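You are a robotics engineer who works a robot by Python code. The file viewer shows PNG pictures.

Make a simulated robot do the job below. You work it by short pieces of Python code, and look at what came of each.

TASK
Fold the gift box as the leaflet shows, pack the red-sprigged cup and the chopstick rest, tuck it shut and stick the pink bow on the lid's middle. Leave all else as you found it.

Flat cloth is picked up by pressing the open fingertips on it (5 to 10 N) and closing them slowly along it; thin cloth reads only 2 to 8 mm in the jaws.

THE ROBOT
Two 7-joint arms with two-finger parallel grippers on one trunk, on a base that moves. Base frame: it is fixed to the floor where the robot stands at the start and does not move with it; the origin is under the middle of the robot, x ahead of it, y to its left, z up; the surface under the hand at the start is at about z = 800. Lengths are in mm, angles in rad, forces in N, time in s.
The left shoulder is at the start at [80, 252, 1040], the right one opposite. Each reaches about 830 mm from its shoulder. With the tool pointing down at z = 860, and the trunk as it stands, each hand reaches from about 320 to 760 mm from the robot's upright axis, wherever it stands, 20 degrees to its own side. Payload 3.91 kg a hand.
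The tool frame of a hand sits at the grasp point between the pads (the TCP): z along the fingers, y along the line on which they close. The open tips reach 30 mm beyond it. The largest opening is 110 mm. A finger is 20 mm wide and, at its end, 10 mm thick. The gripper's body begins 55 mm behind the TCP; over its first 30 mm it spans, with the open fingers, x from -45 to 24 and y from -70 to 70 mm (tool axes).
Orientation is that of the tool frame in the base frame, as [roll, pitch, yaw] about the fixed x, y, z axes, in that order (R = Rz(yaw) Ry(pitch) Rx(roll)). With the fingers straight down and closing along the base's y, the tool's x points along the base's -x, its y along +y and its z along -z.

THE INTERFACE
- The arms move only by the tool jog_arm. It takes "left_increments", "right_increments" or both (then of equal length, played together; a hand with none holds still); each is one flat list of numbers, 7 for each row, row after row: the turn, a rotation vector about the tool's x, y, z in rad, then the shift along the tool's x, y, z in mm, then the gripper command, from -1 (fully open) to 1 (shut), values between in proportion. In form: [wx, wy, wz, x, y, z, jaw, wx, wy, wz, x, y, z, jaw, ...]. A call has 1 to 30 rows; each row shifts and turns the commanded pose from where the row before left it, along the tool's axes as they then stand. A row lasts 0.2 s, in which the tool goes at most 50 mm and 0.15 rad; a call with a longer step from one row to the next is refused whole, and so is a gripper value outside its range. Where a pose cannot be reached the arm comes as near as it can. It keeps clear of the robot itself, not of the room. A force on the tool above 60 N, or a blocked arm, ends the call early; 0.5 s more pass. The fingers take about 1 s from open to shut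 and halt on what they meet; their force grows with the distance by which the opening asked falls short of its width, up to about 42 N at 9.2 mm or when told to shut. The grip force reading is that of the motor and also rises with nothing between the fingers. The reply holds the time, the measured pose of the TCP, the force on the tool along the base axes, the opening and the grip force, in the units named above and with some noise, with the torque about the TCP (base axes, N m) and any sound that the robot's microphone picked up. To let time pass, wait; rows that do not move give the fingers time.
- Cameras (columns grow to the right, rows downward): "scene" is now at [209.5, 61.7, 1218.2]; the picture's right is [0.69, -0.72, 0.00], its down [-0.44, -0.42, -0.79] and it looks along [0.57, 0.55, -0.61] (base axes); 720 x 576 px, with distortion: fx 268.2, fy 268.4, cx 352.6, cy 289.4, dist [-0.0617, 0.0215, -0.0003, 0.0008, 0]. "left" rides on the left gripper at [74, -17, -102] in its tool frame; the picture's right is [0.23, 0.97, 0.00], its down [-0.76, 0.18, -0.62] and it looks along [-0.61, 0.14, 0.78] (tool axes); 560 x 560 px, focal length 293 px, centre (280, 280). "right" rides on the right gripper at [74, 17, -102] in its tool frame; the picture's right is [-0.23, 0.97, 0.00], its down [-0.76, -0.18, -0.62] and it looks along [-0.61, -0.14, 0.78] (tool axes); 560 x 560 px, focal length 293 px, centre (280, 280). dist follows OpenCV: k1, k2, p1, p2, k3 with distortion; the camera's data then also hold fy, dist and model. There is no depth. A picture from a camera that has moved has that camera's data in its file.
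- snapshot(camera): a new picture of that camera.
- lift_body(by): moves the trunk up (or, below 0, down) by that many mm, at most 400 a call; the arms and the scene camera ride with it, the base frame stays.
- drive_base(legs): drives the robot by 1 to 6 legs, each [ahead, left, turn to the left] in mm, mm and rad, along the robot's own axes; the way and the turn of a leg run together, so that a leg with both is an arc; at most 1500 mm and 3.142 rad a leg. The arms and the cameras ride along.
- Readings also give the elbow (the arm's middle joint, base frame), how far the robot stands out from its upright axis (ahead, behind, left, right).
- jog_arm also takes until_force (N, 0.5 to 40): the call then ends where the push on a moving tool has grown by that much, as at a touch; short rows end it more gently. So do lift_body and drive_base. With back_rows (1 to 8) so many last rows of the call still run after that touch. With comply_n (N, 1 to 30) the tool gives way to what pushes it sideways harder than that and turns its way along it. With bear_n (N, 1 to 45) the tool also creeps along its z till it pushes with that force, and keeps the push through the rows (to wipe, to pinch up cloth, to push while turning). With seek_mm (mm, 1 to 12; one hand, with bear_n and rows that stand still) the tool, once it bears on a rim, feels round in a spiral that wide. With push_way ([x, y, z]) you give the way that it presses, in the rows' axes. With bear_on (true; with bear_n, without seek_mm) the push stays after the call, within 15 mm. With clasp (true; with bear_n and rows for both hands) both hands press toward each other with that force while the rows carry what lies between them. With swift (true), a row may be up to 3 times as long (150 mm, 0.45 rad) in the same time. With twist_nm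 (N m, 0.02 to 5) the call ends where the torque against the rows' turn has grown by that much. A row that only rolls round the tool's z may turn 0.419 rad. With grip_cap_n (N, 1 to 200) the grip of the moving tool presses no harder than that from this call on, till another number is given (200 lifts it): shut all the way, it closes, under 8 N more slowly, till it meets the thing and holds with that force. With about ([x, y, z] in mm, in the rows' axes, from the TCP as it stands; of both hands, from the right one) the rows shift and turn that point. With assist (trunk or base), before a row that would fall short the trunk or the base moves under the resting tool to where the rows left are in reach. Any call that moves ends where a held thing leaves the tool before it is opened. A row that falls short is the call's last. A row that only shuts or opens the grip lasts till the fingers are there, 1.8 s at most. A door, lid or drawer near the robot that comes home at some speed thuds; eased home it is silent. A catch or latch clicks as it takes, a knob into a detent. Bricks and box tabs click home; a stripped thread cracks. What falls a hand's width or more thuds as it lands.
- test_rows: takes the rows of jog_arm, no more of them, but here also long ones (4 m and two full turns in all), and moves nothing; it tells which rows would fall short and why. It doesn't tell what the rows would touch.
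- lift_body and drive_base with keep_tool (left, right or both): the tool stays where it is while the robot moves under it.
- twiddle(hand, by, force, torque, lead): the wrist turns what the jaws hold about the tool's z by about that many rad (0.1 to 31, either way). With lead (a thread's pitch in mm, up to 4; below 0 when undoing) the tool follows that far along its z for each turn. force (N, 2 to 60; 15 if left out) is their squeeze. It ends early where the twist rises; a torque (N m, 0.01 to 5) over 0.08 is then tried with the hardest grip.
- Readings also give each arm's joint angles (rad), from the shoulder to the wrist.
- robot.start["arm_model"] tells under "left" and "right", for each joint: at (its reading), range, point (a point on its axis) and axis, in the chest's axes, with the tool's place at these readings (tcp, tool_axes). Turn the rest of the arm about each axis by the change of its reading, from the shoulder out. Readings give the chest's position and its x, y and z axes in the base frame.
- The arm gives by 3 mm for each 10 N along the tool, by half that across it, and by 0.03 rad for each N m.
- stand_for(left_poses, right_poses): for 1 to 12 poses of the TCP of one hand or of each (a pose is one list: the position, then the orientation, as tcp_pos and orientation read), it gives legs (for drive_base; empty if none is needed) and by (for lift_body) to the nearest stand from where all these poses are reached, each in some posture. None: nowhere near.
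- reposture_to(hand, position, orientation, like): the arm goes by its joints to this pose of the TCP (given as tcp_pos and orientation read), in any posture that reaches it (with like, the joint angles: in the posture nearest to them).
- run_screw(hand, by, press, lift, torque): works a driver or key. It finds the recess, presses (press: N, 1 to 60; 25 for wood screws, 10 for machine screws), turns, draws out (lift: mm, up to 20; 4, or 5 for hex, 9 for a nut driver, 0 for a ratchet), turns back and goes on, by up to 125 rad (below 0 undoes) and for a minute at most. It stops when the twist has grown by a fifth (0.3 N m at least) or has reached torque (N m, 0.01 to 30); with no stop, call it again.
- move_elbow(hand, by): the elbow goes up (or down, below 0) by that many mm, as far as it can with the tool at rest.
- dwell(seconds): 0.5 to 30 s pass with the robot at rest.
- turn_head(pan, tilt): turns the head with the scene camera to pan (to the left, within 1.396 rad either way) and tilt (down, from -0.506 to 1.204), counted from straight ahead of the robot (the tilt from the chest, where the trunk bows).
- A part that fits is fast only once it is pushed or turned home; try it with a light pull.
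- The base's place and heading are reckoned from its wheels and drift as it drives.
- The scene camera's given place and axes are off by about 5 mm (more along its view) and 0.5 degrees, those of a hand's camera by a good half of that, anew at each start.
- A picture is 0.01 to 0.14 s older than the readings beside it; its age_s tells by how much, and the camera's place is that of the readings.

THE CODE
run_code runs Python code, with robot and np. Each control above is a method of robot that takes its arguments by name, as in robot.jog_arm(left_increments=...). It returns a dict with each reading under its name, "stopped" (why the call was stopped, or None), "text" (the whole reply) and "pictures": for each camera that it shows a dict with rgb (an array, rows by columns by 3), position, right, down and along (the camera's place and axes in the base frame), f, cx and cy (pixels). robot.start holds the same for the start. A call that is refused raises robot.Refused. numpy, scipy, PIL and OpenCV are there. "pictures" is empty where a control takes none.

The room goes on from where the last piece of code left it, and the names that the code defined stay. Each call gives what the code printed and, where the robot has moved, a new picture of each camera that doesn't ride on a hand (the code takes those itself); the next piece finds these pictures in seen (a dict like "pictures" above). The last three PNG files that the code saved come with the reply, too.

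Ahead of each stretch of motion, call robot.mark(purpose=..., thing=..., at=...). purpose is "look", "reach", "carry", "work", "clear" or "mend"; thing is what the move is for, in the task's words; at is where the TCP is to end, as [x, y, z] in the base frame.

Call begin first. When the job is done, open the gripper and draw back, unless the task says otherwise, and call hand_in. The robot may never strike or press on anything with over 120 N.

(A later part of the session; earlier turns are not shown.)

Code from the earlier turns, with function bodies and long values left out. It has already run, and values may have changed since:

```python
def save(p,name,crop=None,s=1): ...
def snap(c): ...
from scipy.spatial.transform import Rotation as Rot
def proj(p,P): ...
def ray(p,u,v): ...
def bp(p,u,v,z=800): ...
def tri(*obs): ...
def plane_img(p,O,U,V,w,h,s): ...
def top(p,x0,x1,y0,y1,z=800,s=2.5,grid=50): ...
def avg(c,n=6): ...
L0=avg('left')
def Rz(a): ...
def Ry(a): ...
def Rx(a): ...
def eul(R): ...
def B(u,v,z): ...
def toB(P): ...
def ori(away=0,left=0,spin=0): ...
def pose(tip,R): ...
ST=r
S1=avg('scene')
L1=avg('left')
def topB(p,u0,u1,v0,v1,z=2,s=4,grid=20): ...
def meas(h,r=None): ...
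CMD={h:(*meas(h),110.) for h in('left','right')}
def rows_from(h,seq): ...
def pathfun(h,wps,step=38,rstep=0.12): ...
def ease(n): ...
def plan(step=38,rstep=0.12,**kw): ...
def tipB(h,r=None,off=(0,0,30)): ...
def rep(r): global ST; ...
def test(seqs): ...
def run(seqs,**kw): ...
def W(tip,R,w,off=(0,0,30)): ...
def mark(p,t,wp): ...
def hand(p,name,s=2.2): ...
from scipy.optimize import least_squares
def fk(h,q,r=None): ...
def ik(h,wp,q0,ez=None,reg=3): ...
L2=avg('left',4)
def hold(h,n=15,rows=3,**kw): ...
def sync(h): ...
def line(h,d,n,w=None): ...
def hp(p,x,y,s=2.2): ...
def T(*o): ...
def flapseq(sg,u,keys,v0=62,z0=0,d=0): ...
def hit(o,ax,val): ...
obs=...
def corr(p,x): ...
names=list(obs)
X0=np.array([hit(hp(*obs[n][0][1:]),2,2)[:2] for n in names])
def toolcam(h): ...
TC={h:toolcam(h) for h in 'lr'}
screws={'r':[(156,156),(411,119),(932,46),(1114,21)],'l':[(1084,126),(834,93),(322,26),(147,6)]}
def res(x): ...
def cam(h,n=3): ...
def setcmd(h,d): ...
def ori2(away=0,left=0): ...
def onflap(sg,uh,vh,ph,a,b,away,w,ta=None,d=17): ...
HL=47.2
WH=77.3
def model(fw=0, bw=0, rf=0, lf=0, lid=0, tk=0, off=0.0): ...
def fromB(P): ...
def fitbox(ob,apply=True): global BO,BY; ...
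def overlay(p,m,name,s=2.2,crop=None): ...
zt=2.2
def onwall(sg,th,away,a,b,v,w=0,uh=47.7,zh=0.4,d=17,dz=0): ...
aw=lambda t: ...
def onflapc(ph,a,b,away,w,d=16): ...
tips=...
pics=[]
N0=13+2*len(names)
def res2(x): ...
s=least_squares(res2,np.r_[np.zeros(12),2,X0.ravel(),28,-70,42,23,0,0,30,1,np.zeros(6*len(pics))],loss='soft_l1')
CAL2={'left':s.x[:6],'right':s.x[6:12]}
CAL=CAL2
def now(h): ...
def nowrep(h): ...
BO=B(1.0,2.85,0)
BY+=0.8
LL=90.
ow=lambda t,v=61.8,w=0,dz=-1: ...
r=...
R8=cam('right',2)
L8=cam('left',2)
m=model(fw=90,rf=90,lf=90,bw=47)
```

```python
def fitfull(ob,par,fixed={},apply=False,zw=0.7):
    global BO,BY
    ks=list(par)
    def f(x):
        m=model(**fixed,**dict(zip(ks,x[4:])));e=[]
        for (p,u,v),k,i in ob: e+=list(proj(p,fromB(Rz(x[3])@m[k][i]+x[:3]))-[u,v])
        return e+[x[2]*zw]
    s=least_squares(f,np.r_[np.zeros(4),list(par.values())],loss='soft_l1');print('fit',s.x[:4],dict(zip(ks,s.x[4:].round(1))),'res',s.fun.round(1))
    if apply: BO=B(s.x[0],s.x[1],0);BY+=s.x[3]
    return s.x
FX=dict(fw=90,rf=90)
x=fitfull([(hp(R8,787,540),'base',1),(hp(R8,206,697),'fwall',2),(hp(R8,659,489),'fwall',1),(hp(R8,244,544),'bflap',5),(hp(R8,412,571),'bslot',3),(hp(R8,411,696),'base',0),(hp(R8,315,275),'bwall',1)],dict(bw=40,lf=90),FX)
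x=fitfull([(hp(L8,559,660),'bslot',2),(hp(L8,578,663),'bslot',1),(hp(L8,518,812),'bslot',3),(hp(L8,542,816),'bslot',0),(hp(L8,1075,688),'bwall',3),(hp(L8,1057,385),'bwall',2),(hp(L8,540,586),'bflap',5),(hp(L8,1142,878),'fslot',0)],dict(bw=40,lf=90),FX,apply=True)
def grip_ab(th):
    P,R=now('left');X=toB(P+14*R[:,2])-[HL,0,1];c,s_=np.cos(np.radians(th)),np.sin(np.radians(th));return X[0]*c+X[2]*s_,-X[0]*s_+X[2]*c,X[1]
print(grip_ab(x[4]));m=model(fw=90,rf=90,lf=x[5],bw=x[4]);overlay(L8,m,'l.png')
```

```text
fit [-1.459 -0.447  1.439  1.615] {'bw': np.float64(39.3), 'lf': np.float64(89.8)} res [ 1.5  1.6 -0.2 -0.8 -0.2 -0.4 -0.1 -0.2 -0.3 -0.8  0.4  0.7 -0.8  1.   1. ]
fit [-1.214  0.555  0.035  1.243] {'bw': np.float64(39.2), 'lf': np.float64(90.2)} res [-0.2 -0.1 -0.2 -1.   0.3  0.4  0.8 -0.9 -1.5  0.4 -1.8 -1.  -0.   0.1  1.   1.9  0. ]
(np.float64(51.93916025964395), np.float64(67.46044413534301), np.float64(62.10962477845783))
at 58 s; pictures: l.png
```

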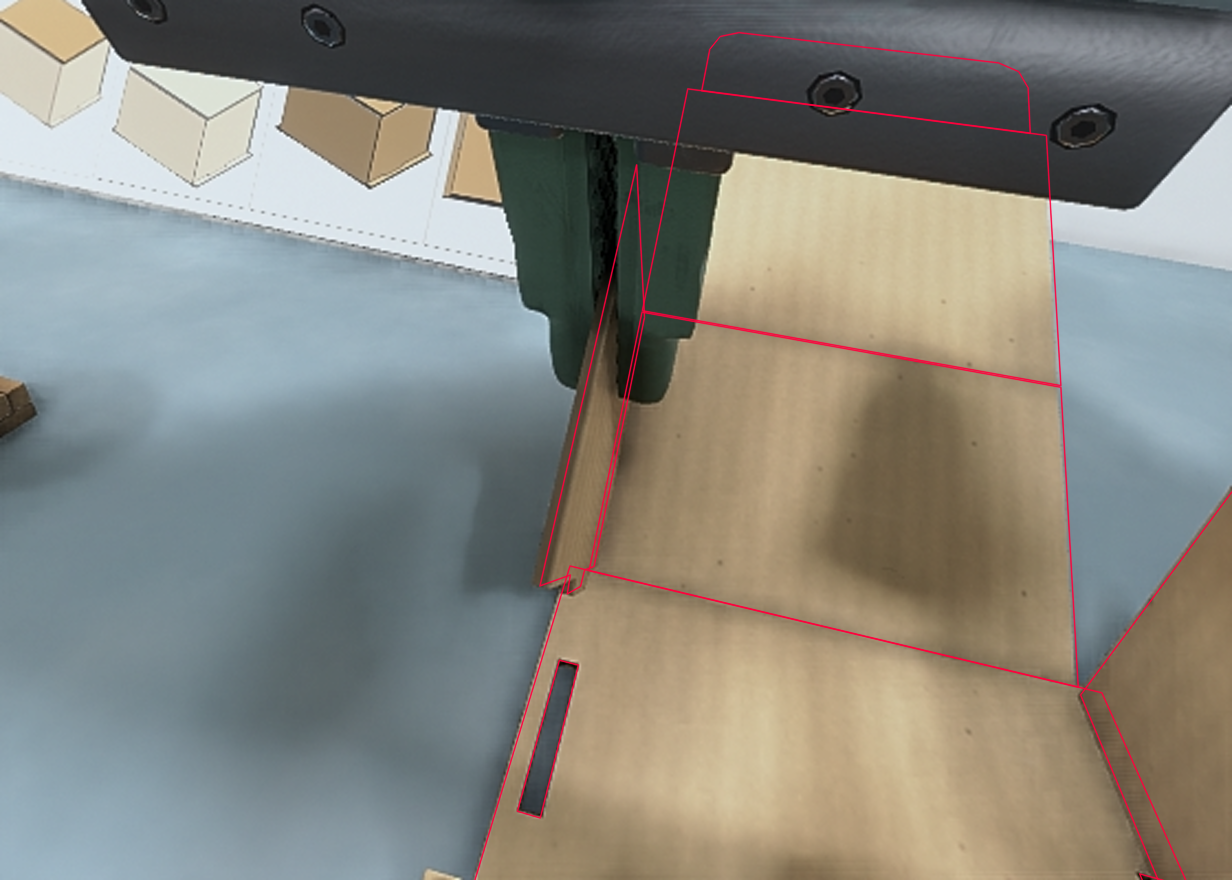

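```python
from scipy.optimize import minimize_scalar
def clip(poly,n,c):
    out=[]
    for p,q in zip(poly,poly[1:]+poly[:1]):
        dp,dq=p@n-c,q@n-c
        if dp<=0: out.append(p)
        if dp*dq<0: out.append(p+(q-p)*dp/(dp-dq))
    return out
def sim(path,th,N=9,mu=1.0,verbose=True,n=60):
    path=np.array(path,float);o=[]
    for k in range(len(path)-1):
        for i in range(n):
            A=path[k]+(path[k+1]-path[k])*i/n;Bq=A+(path[k+1]-path[k])/n
            def ps(z): return z[1]*np.array([np.cos(np.radians(z[0])),np.sin(np.radians(z[0]))]),np.radians(90-z[2])
            (c,al),(c2,al2)=ps(A),ps(Bq);e=np.array([np.cos(al),np.sin(al)]);f=np.array([-e[1],e[0]])
            poly=[c-16*e+10*f,c-16*e-10*f,c+50*e-10*f,c+50*e+10*f]
            ea=np.array([np.cos(np.radians(th)),np.sin(np.radians(th))]);eb=np.array([-ea[1],ea[0]])
            Pp=np.array(clip(clip(poly,ea,75.7),eb,91.5))
            J=lambda X:np.stack([-X[:,1],X[:,0]],1)
            vh=(c2-c)+(al2-al)*J(Pp-c);M=60+1.3*th;w=2*mu*N/len(Pp)
            d=minimize_scalar(lambda d:w*np.sqrt(((vh-d*J(Pp))**2).sum(1)+1e-8).sum()+M*d,bounds=(-.1,.1),method='bounded',options=dict(xatol=1e-8)).x
            sl=vh-d*J(Pp);F=w*(sl/np.sqrt((sl**2).sum(1)+1e-8)[:,None]).sum(0);th+=np.degrees(d)
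            if th>=90:break
        clr=(np.array([-93,77.3])-c)@f-12
        if verbose:print('th %.0f a %.0f b %.0f tipz %.0f frontclear %.0f F'%(th,c@ea,c@eb,min(poly[0][1],poly[1][1]),clr),F.round(1),A.round())
        if th>=90:break
sim([(46.4,88.4,-9),(60.4,88,-23),(92.5,85,-23)],0)
for p in ([(91.6,85,-23),(105,76,-21),(120,66,-20),(140,62,-20),(175,60,-20)],[(91.6,85,-23),(105,73,-23),(120,60,-25),(140,52,-28),(175,50,-30)],[(91.6,85,-23),(105,80,-15),(120,74,-8),(140,70,-5),(175,68,-5)]):
    print();sim(p,39.2)
```

```text
th 14 a 61 b 64 tipz 58 frontclear 114 F [ -8.9 -15.7] [ 60.  88. -23.]
th 40 a 52 b 67 tipz 66 frontclear 74 F [-5.2 -1.1] [ 92.  85. -23.]

th 50 a 44 b 62 tipz 55 frontclear 55 F [  0.4 -15.9] [105.  76. -21.]
th 60 a 33 b 57 tipz 39 frontclear 38 F [  3.5 -16.1] [120.  66. -20.]
th 72 a 24 b 57 tipz 22 frontclear 18 F [  4.4 -13.6] [140.  62. -20.]
th 90 a 11 b 59 tipz -8 frontclear -3 F [  4.9 -11.5] [170.  60. -20.]

th 50 a 42 b 60 tipz 52 frontclear 54 F [  1.3 -16.9] [105.  73. -23.]
th 60 a 31 b 52 tipz 34 frontclear 35 F [  5.  -16.6] [120.  60. -25.]
th 73 a 20 b 48 tipz 15 frontclear 15 F [  6.  -14.9] [140.  52. -28.]
th 90 a 8 b 50 tipz -11 frontclear -9 F [  5.8 -12.2] [171.  50. -30.]

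th 49 a 44 b 67 tipz 59 frontclear 58 F [ -1.5 -12.6] [105.  80. -15.]
th 58 a 35 b 65 tipz 47 frontclear 42 F [  1.2 -14.2] [120.  74.  -8.]
th 70 a 24 b 66 tipz 29 frontclear 25 F [  3.5 -13.2] [140.  70.  -5.]
th 90 a 13 b 67 tipz -4 frontclear 8 F [  3.4 -10.8] [169.  68.  -5.]
at 58 s; pictures: none, as the robot has not moved
```

```python
def pol(a,b,th):return th+np.degrees(np.arctan2(b,a)),np.hypot(a,b)
for th0,a,b,aw0,awE in((11,72,45,-4,-58),(11,74,32,-4,-58),(11,77,36,-5,-55),(29,67,42,1,-55)):
    p,r_=pol(a,b,th0);print('--',th0,a,b,aw0,awE)
    d=aw0-awE
    sim([(p,r_,aw0),(p+d,r_,awE),(p+d+15,r_-2,awE),(p+d+60,r_-8,awE)],th0)
    print(ik('left',onwall(1,th0,aw0,a,b,62,d=16),np.array(ST['left_joint angles'])))
```

```text
-- 11 72 45 -4 -58
th 65 a 72 b 45 tipz 67 frontclear 40 F [  3.1 -17.7] [ 96.  85. -57.]
th 77 a 68 b 48 tipz 60 frontclear 21 F [-7.  -1.5] [112.  83. -58.]
th 91 a 62 b 52 tipz 45 frontclear -3 F [-6.2 -2.8] [130.  81. -58.]
(array([ 2.22 , -0.045, -1.675,  0.569,  1.654, -1.511,  0.634]), 0.3, array([-170.,  220.,  259.]))
-- 11 74 32 -4 -58
th 65 a 74 b 32 tipz 63 frontclear 43 F [  1.1 -18. ] [ 87.  81. -57.]
th 76 a 70 b 36 tipz 60 frontclear 27 F [-6.4 -6.5] [103.  79. -58.]
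th 90 a 67 b 38 tipz 50 frontclear 9 F [-3.6 -7.5] [119.  77. -58.]
(array([ 2.196, -0.075, -1.674,  0.5  ,  1.644, -1.497,  0.597]), 0.3, array([-172.,  210.,  251.]))
-- 11 77 36 -5 -55
th 61 a 77 b 36 tipz 67 frontclear 53 F [  0.5 -18. ] [ 85.  85. -54.]
th 73 a 74 b 38 tipz 64 frontclear 36 F [-6.7 -2.8] [101.  83. -55.]
th 90 a 70 b 40 tipz 53 frontclear 13 F [-2.9 -7.6] [119.  81. -55.]
(array([ 2.205, -0.065, -1.677,  0.523,  1.641, -1.487,  0.61 ]), 0.3, array([-171.,  213.,  254.]))
-- 29 67 42 1 -55
th 85 a 67 b 42 tipz 53 frontclear 17 F [  6.1 -16.9] [116.  79. -54.]
th 90 a 66 b 43 tipz 48 frontclear 8 F [-2.9 -7.5] [123.  78. -55.]
(array([ 2.239, -0.011, -1.659,  0.645,  1.703, -1.598,  0.676]), 0.2, array([-169.,  231.,  266.]))
at 58 s; pictures: none, as the robot has not moved
```

```python
P,R,_=CMD['left']
tg=onwall(1,12,-6,77,41,68,100,uh=47.2,zh=0.8,d=16)
s=[(P,R,25.),(P+Rz(BY)@[3,2,0],R,55.)]
CM=CMD['left'];CMD['left']=s[-1];s+=plan(left=[onwall(1,26,-15,68,55,68,100,uh=47.2,d=16),tg],step=20)['left'];CMD['left']=CM
test({'left':s})
mark("mend","gift box",tg)
r=run({'left':s});nowrep('left')
R8=cam('right',2);L8=cam('left',2);m=model(fw=90,rf=90,lf=56,bw=12);overlay(R8,m,'r.png');overlay(L8,m,'l.png')
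```

```text
every row is in reach
left tip [112.3  66.9  40.3] err [-3.5 -1.1 -0.7] rerr [ 0.  -0.1 -0.1] F [ 0.3  1.1 -0.6] T [-0.01  0.    0.01] w 100.0 g 0.0
right tip [-17.9 -62.9  77.1] err [ 0.2 -0.1 -0.1] rerr [0.3 0.3 0.1] F [-1.9 -1.6 18.2] T [0.18 0.21 0.08] w 0.2 g 0.1
t 60.5 stopped: None ["left joints allow a turn about the tool's z of: [3.665, -2.269]"] chest [247.9, 25.4, 1051.6]
left now tip [114.9  68.7  39.7] err [-0.8  0.7 -1.3] rerr [ 0.  -0.2 -0.1]
at 61 s; pictures: scene, r.png, l.png
```

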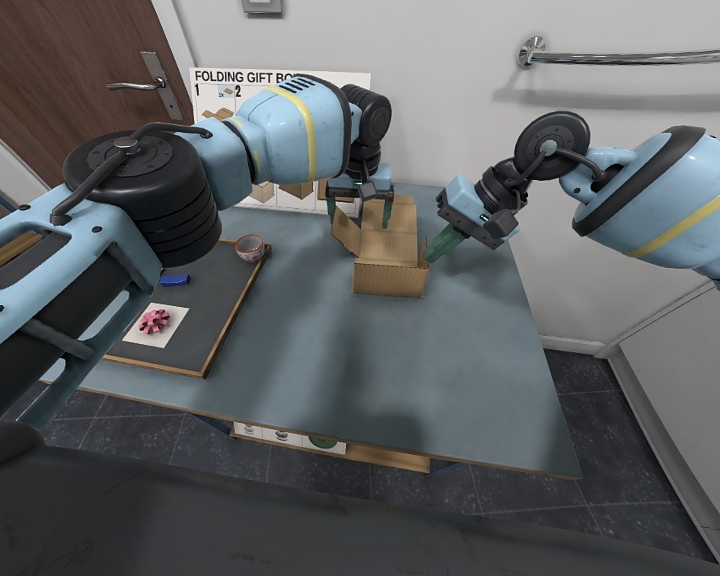

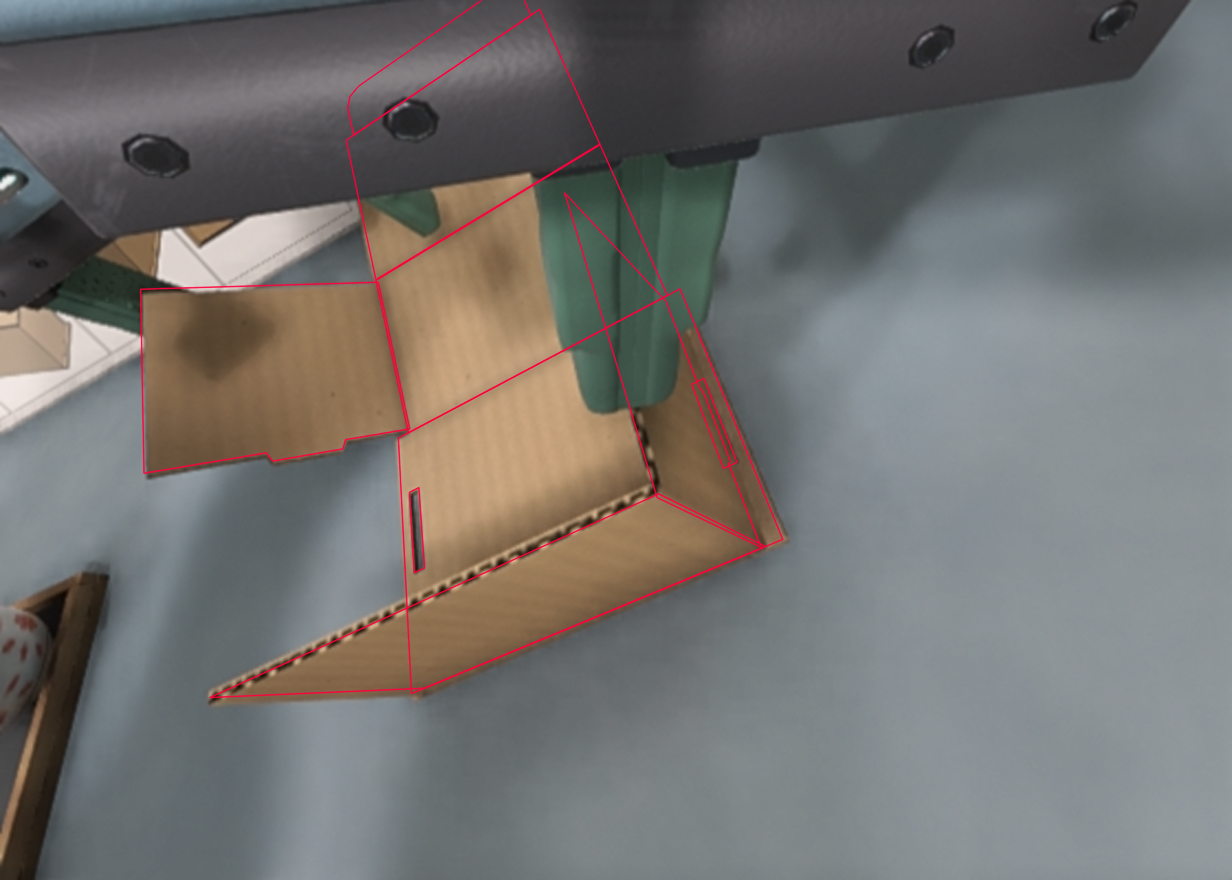

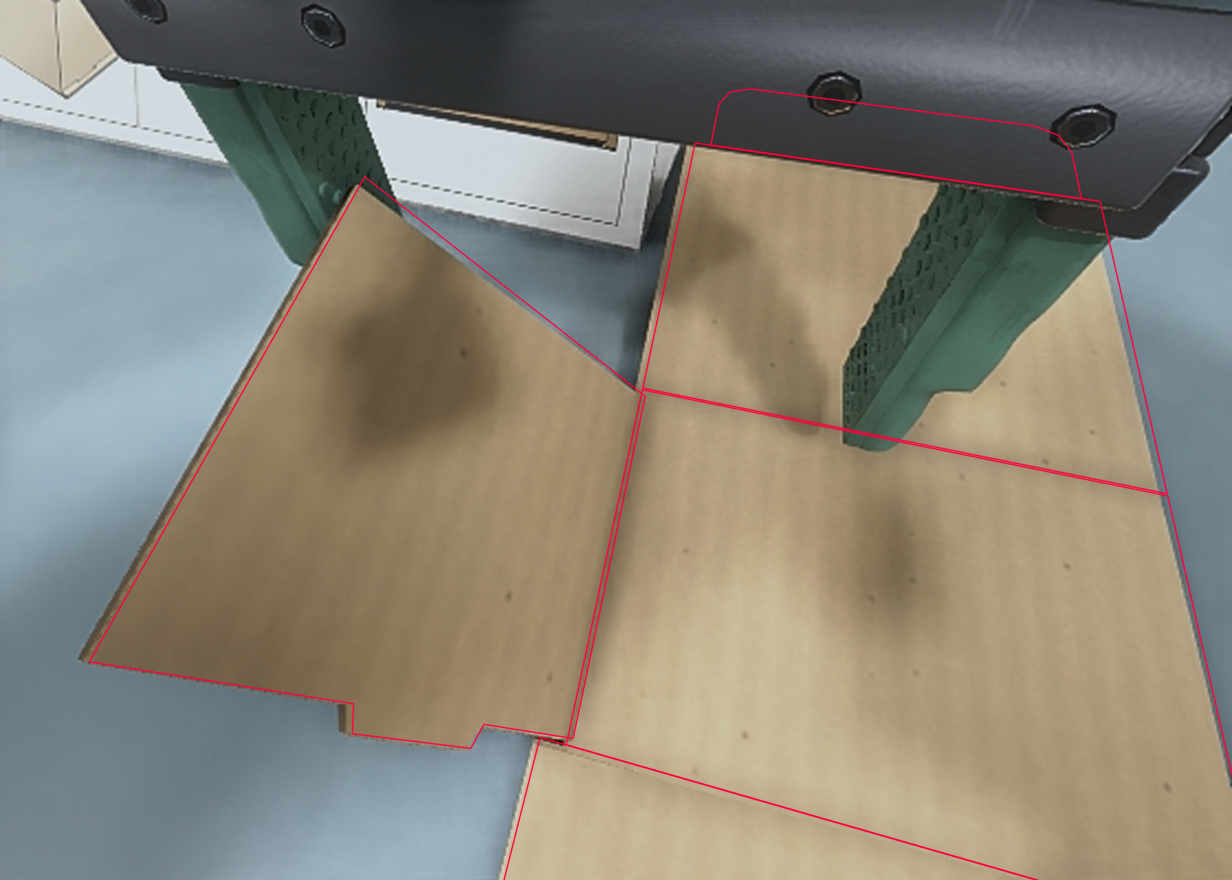

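```python
ow=lambda t,v=62.3,w=0,dr=0:onwall(1,t,max(6-t,-56),76*(1-dr/86),40*(1-dr/86),v,w,uh=47.2,zh=0.8,d=16)
mark("work","gift box",ow(95))
s=[ow(t,dr=1) for t in (14,19,26,33,40,47,54,61,68,74,79,82)]
test({'left':[ow(12)]+s+[ow(102,dr=4)]})
r=run({'left':[ow(12,66,70),ow(12,64,40),ow(12,62.5,16),ow(12,62.5,0),ow(12,62.5,0),ow(12,62.5,0)]},grip_cap_n=12)
if 1.5<r['left_opening']<4:
    r=run({'left':s})
nowrep('left')
R8=cam('right',2);L8=cam('left',2);m=model(fw=90,rf=90,lf=90,bw=77);overlay(R8,m,'r.png');overlay(L8,m,'l.png')
```

```text
every row is in reach
left tip [114.3  61.4  38. ] err [-0.7 -1.1 -1.9] rerr [-0.1 -0.1 -0.1] F [-0.1 -0.2  0.5] T [-0.03  0.05  0.  ] w 2.8 g 20.1
right tip [-17.2 -63.4  77.4] err [ 0.9 -0.6  0.2] rerr [0.3 0.3 0. ] F [-2.4 -0.8 17.9] T [0.22 0.2  0.03] w 0.2 g 0.1
t 67.0 stopped: None ['left_mean force: [-0.15, 0.05, 0.21]', 'right_mean force: [-1.86, -1.42, 18.07]', "left joints allow a turn about the tool's z of: [3.665, -2.269]"] chest [247.9, 25.5, 1051.6]
left tip [31.2 63.4 72.3] err [-0.8  0.7  0.3] rerr [ 0.2 -0.7  0.8] F [2.7 6.3 4.8] T [ 0.09 -0.24  0.27] w 2.8 g 11.2
right tip [-17.8 -65.4  78.1] err [ 0.2 -2.5  1. ] rerr [0.  0.2 0.1] F [-1.7 -5.5 18.5] T [0.11 0.23 0.11] w 0.2 g 0.0
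t 70.2 stopped: None ["left joints allow a turn about the tool's z of: [5.411, -2.618]"] chest [247.6, 25.6, 1050.4]
left now tip [31.7 65.2 71.9] err [-0.3  2.5 -0.1] rerr [ 0.3 -0.7  0.8]
at 70 s; pictures: scene, r.png, l.png
```

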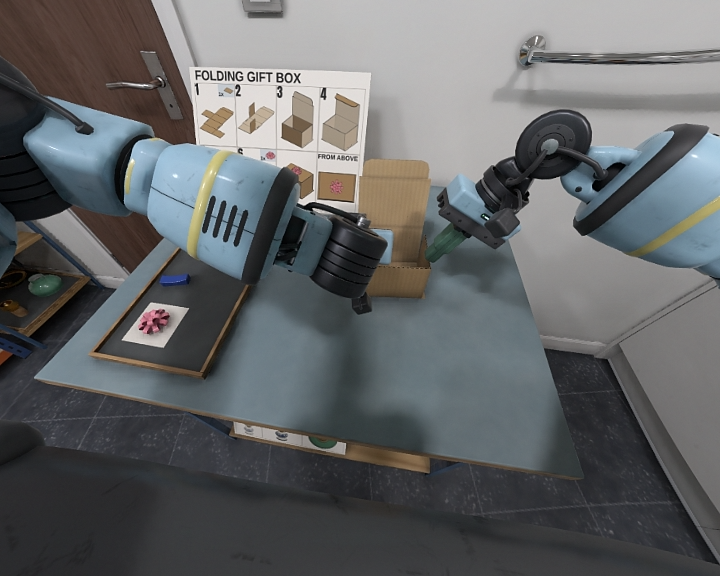

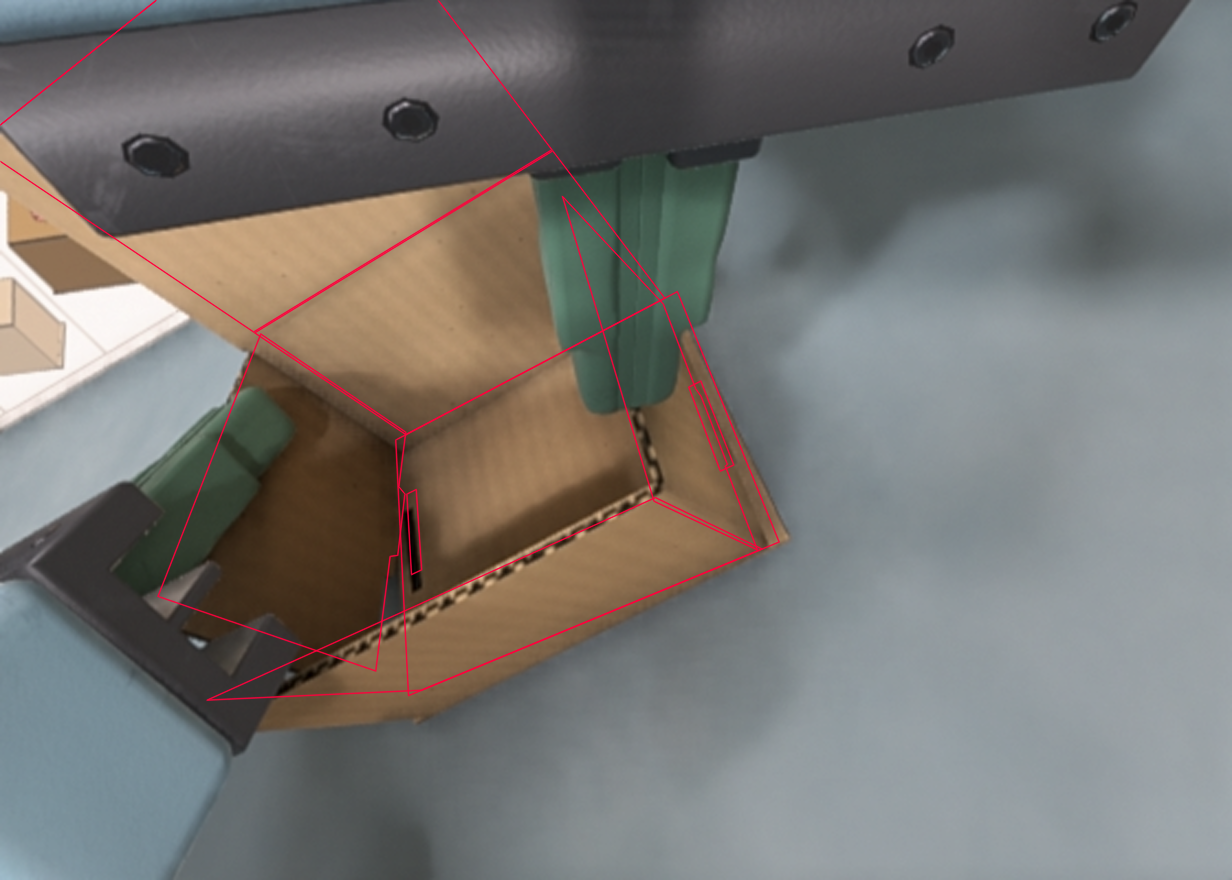

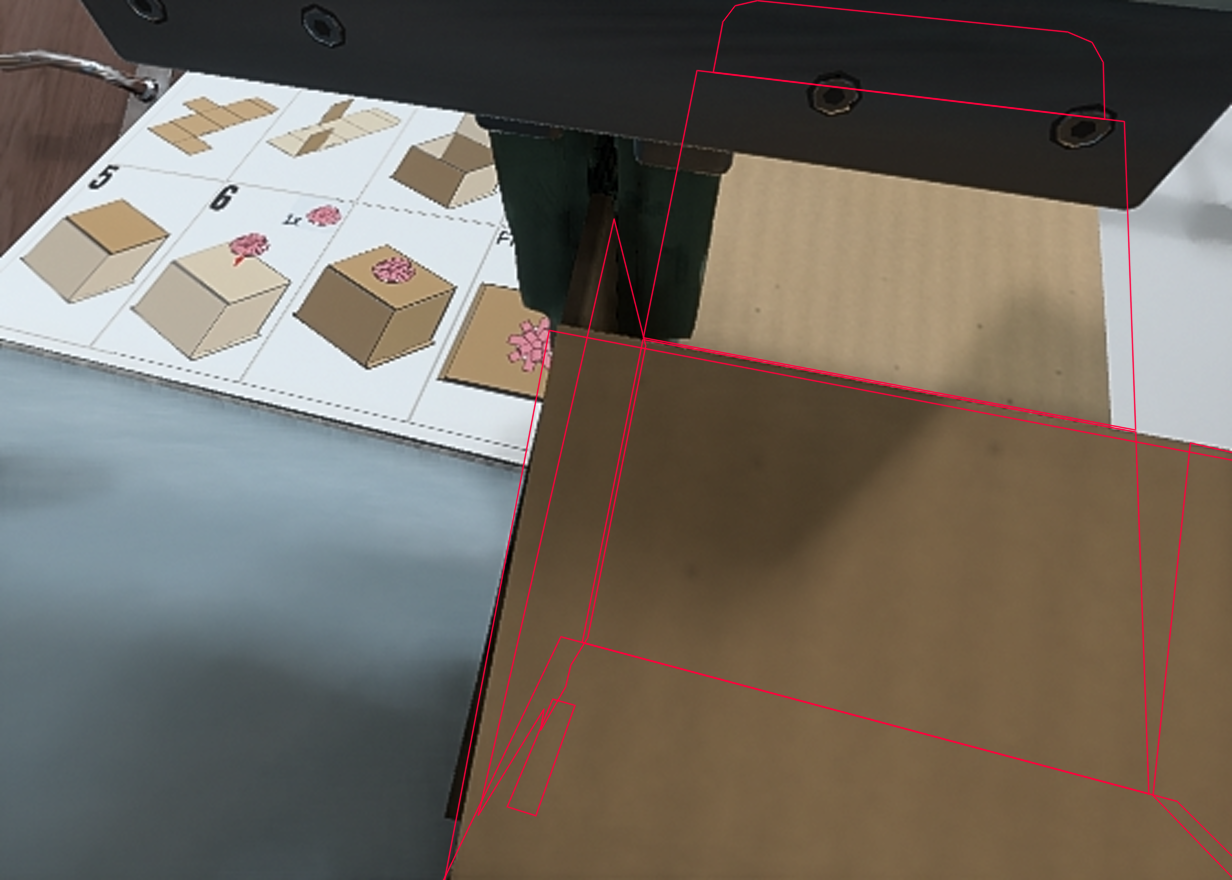

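```python
x=fitfull([(hp(R8,789,537),'base',1),(hp(R8,661,486),'fwall',1),(hp(R8,412,590),'bslot',3),(hp(R8,416,720),'base',0),(hp(R8,251,351),'bwall',1)],dict(bw=77),dict(FX,lf=90))
x=fitfull([(hp(R8,789,537),'base',1),(hp(R8,661,486),'fwall',1),(hp(R8,412,590),'bslot',3),(hp(R8,416,720),'base',0),(hp(R8,251,351),'bwall',1),(hp(L8,556,324),'fwall',2),(hp(L8,453,817),'bflap',5),(hp(L8,603,196),'bflap',6)],dict(bw=77,lf=90),FX,apply=True)
print(grip_ab(x[4]));nowrep('left');print(BY,np.degrees(Rot.from_matrix(now('left')[1]@ori2(-56).T).as_rotvec()@Rz(BY)))
m=model(fw=90,rf=90,lf=x[5],bw=x[4]);overlay(L8,m,'l.png');overlay(R8,m,'r.png');save(R8['rgb'][:400][::-1,::-1].copy(),'t.png',(120,170,260,340),6)
```

```text
fit [-2.82   0.241 -0.038  3.304] {'bw': np.float64(75.9)} res [ 1.9  1.1 -1.6 -1.3 -0.7 -1.3  0.   1.6  2.2  0.4 -0. ]
fit [-2.859  0.363  0.744  3.026] {'bw': np.float64(75.4), 'lf': np.float64(88.0)} res [ 2.4  0.4 -0.5 -2.   0.2 -0.9  1.2  1.8  2.6  1.8 -0.4 -1.3 -0.9 -0.3  1.9  1.1  0.5]
(np.float64(71.37336613094114), np.float64(42.07779735742542), np.float64(63.42206469982197))
left now tip [37.9 62.9 71.9] err [-0.2  2.5 -0.1] rerr [ 0.2 -0.7  0.8]
13.873149136993687 [ 0.251 -0.684 -2.228]
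at 70 s; pictures: l.png, r.png, t.png
```

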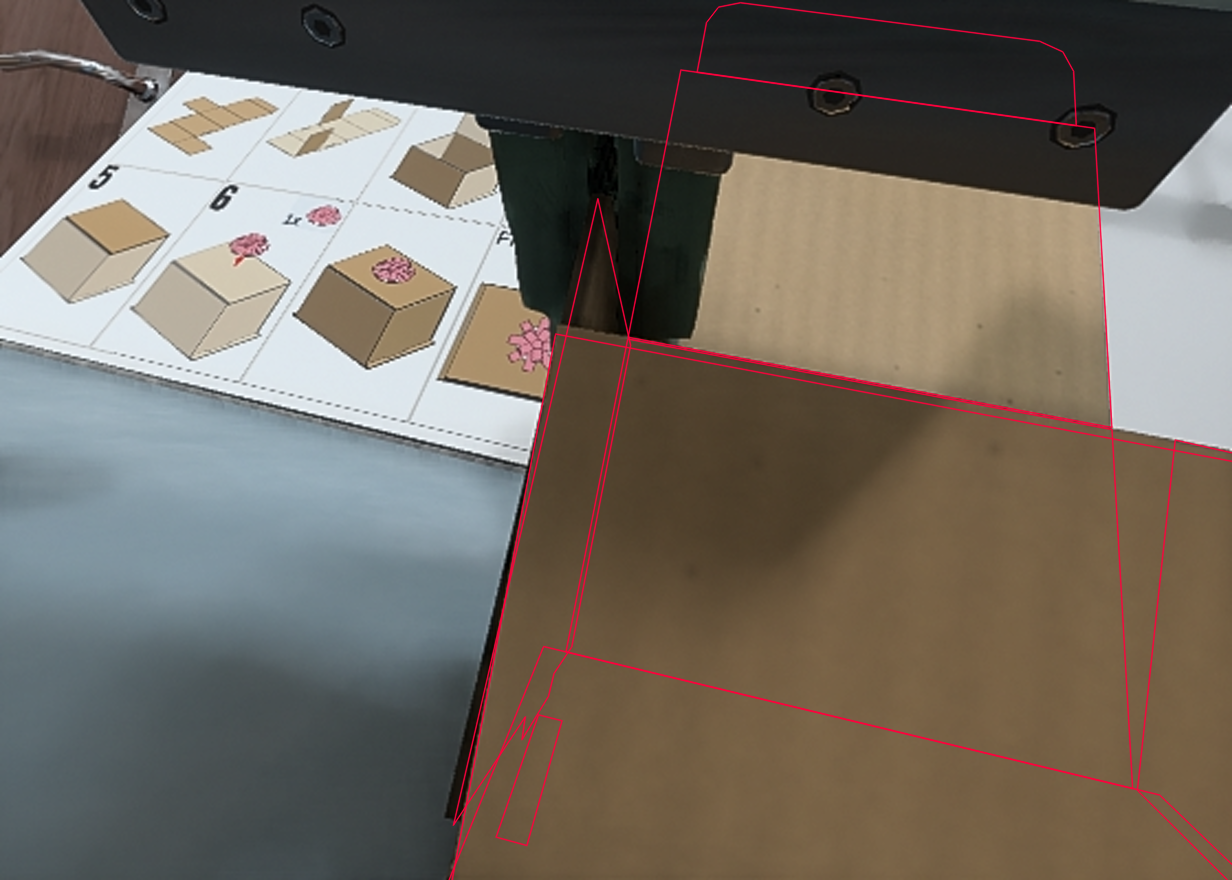

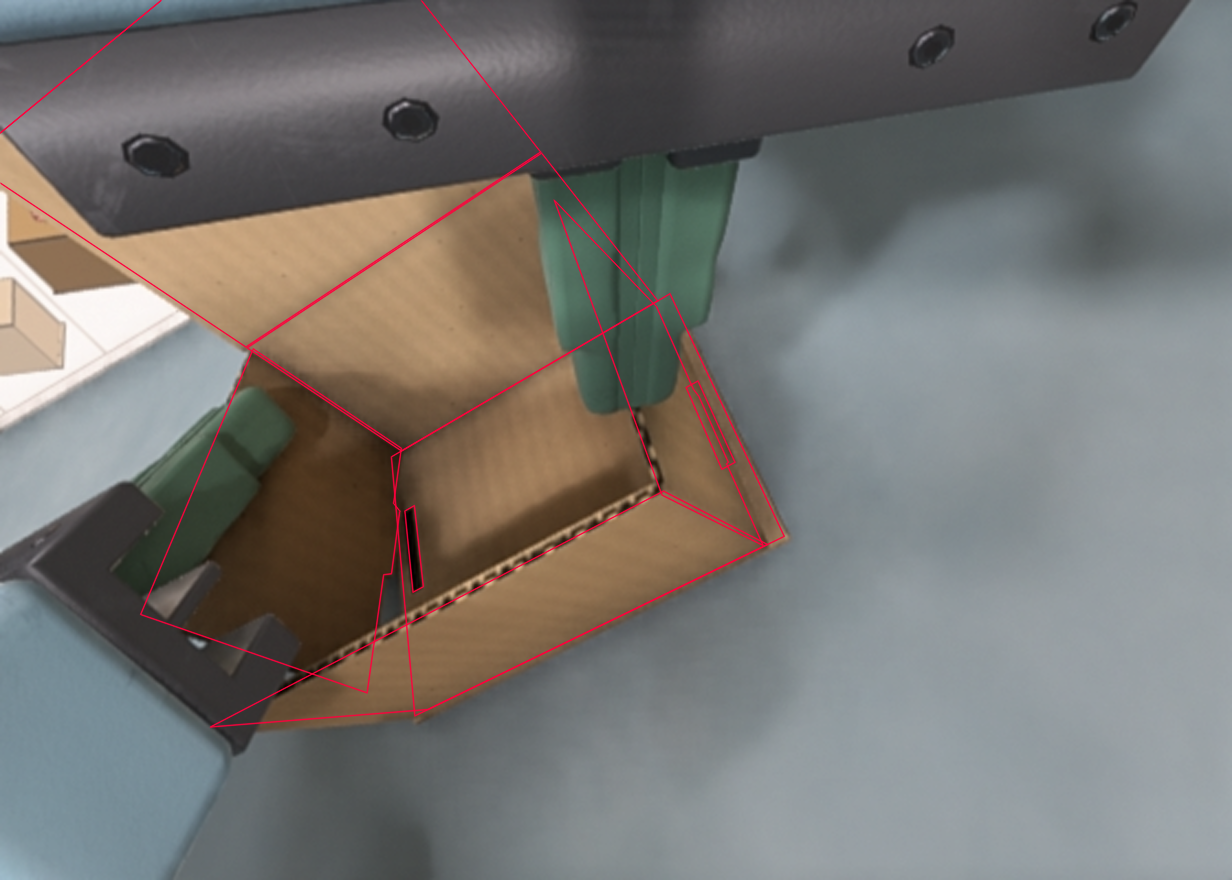

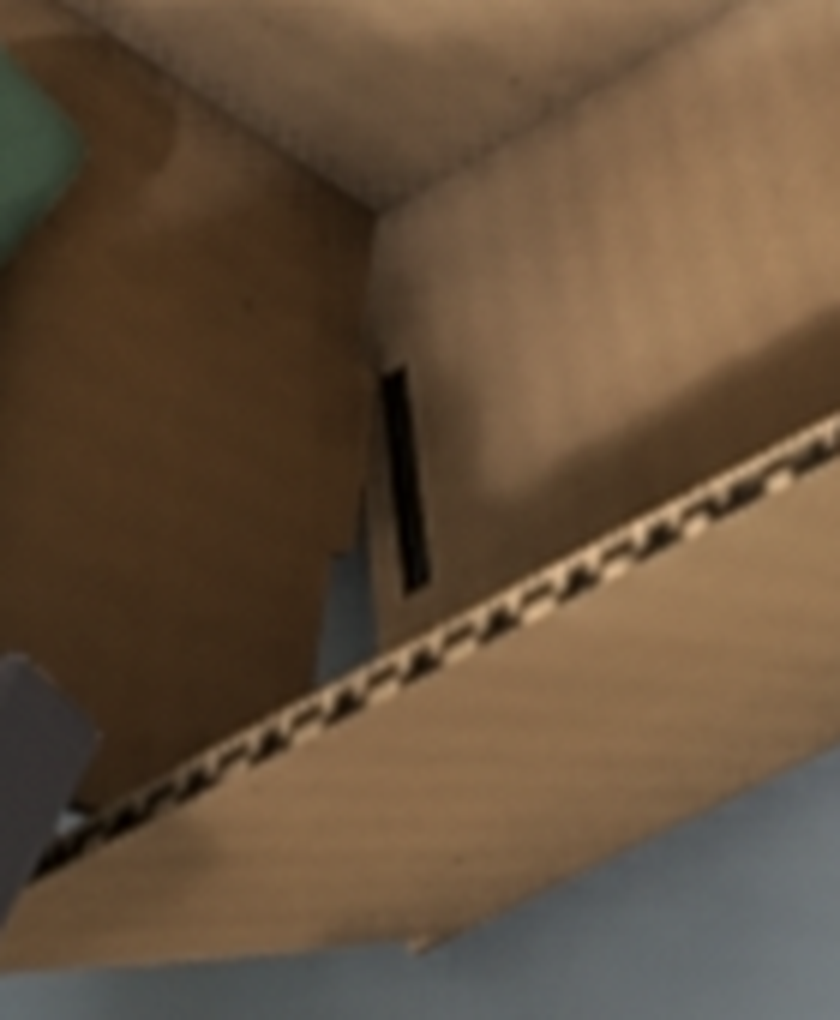

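```python
def ow2(t,yaw,dr=2,v=61.5):
    a,b=71.4*(1-dr/83),42*(1-dr/83);c,s_=np.cos(np.radians(t)),np.sin(np.radians(t))
    return W((47.2+a*c-b*s_,v,1+a*s_+b*c),Rz(yaw)@ori2(float(np.interp(t,[75,90],[-56,-59.5]))),0,(0,0,14))
s=[ow2(77,-1,1),ow2(80,0.5),ow2(83,0.8),ow2(86,0.8),ow2(89,0.8),ow2(91,0.8,3),ow2(93,0.8,3.5)]
test({'left':s})
r=run({'left':s});nowrep('left')
R8=cam('right',2);L8=cam('left',2);m=model(fw=90,rf=90,lf=90,bw=90);overlay(R8,m,'r.png');overlay(L8,m,'l.png');save(R8['rgb'][:400][::-1,::-1].copy(),'t.png',(120,170,260,340),6)
```

```text
every row is in reach
left tip [16.  59.6 61.3] err [-1.5 -2.   1.9] rerr [-0.1 -0.8 -0.2] F [2.5 1.3 5.7] T [ 0.07 -0.26  0.07] w 2.9 g 11.9
right tip [-18.3 -64.9  78.1] err [ 0.2 -2.5  0.9] rerr [0.1 0.2 0.1] F [-2.4 -3.3 18.6] T [0.13 0.25 0.09] w 0.2 g 0.0
t 71.9 stopped: None ["left joints allow a turn about the tool's z of: [2.269, -2.618]", 'heard: click'] chest [247.7, 25.2, 1050.4]
left now tip [16.5 62.  61.2] err [-0.9  0.4  1.8] rerr [-0.  -0.8 -0.1]
at 72 s; pictures: scene, r.png, l.png, t.png
```

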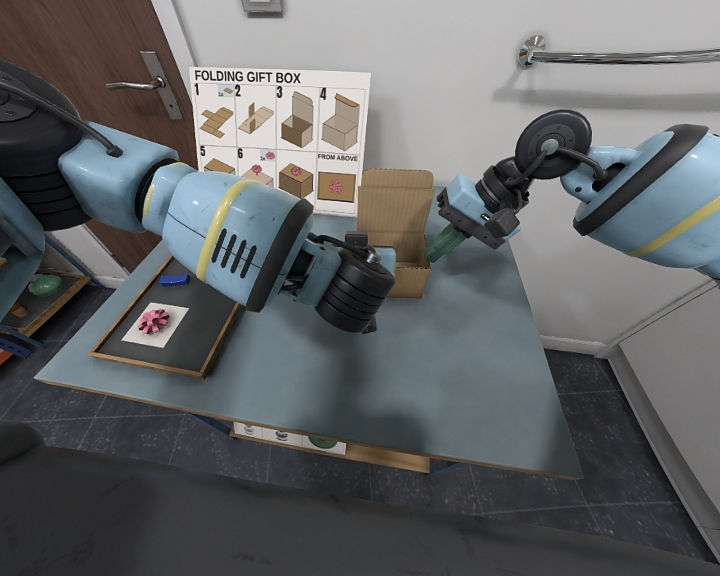

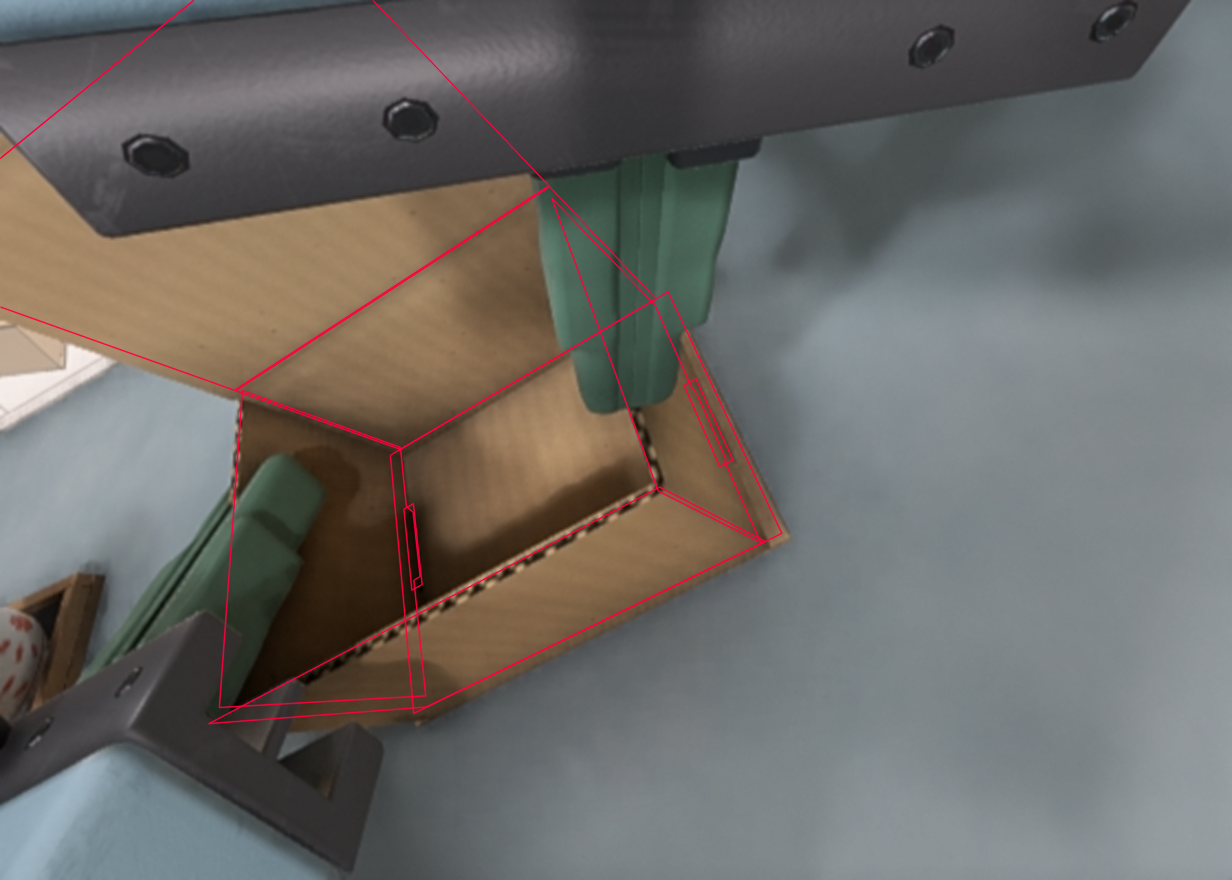

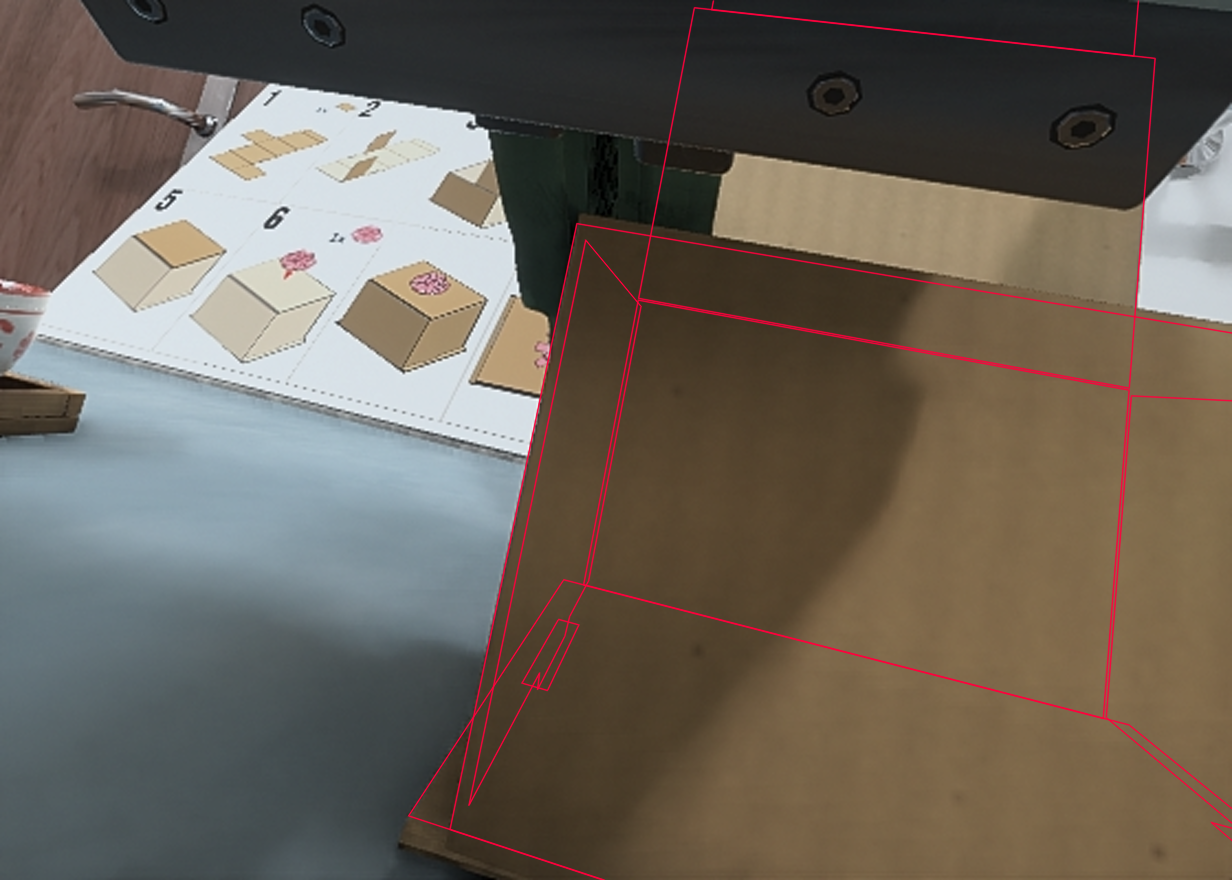

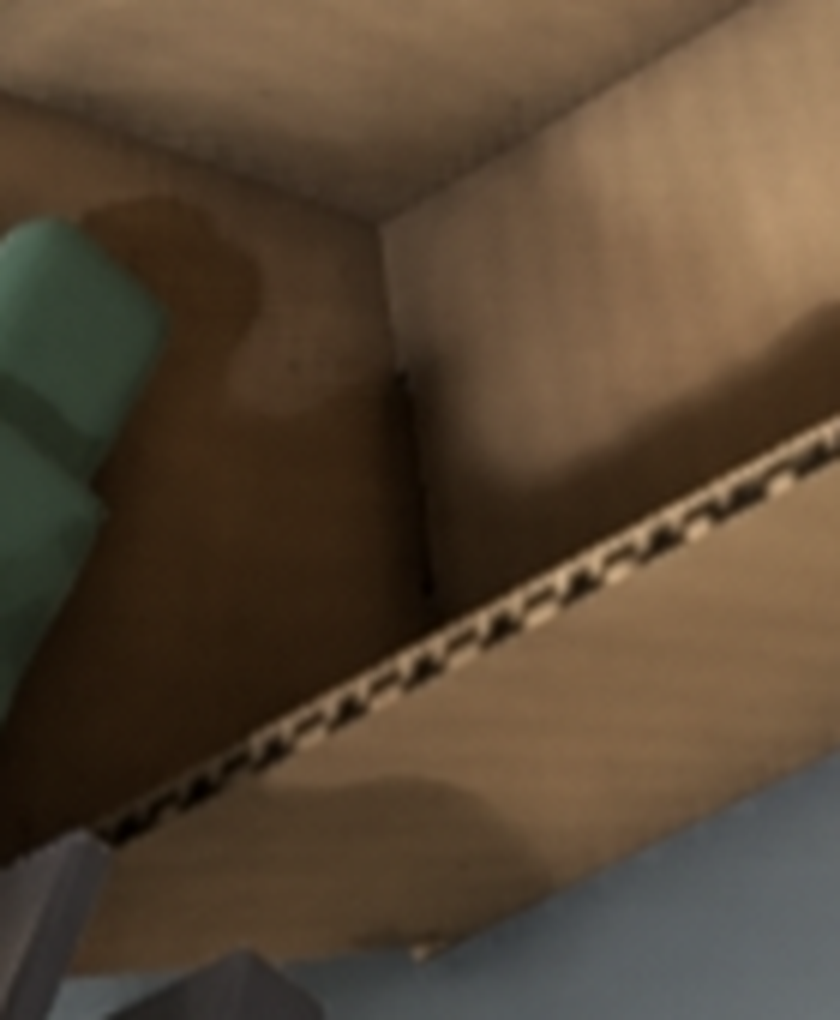

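```python
L1c=corr(L1,CAL['left']);L2c=corr(L2,CAL['left']);L0c=corr(L0,CAL['left'])
fl=lambda p:p['rgb'][:400][::-1,::-1].copy()
save(fl(L1),'a.png',(240,60,420,220),7)
save(S1,'b.png',(110,240,260,360),8)
save(fl(L2),'c.png',(0,150,125,280),7)
```

```text
at 72 s; pictures: a.png, b.png, c.png
```

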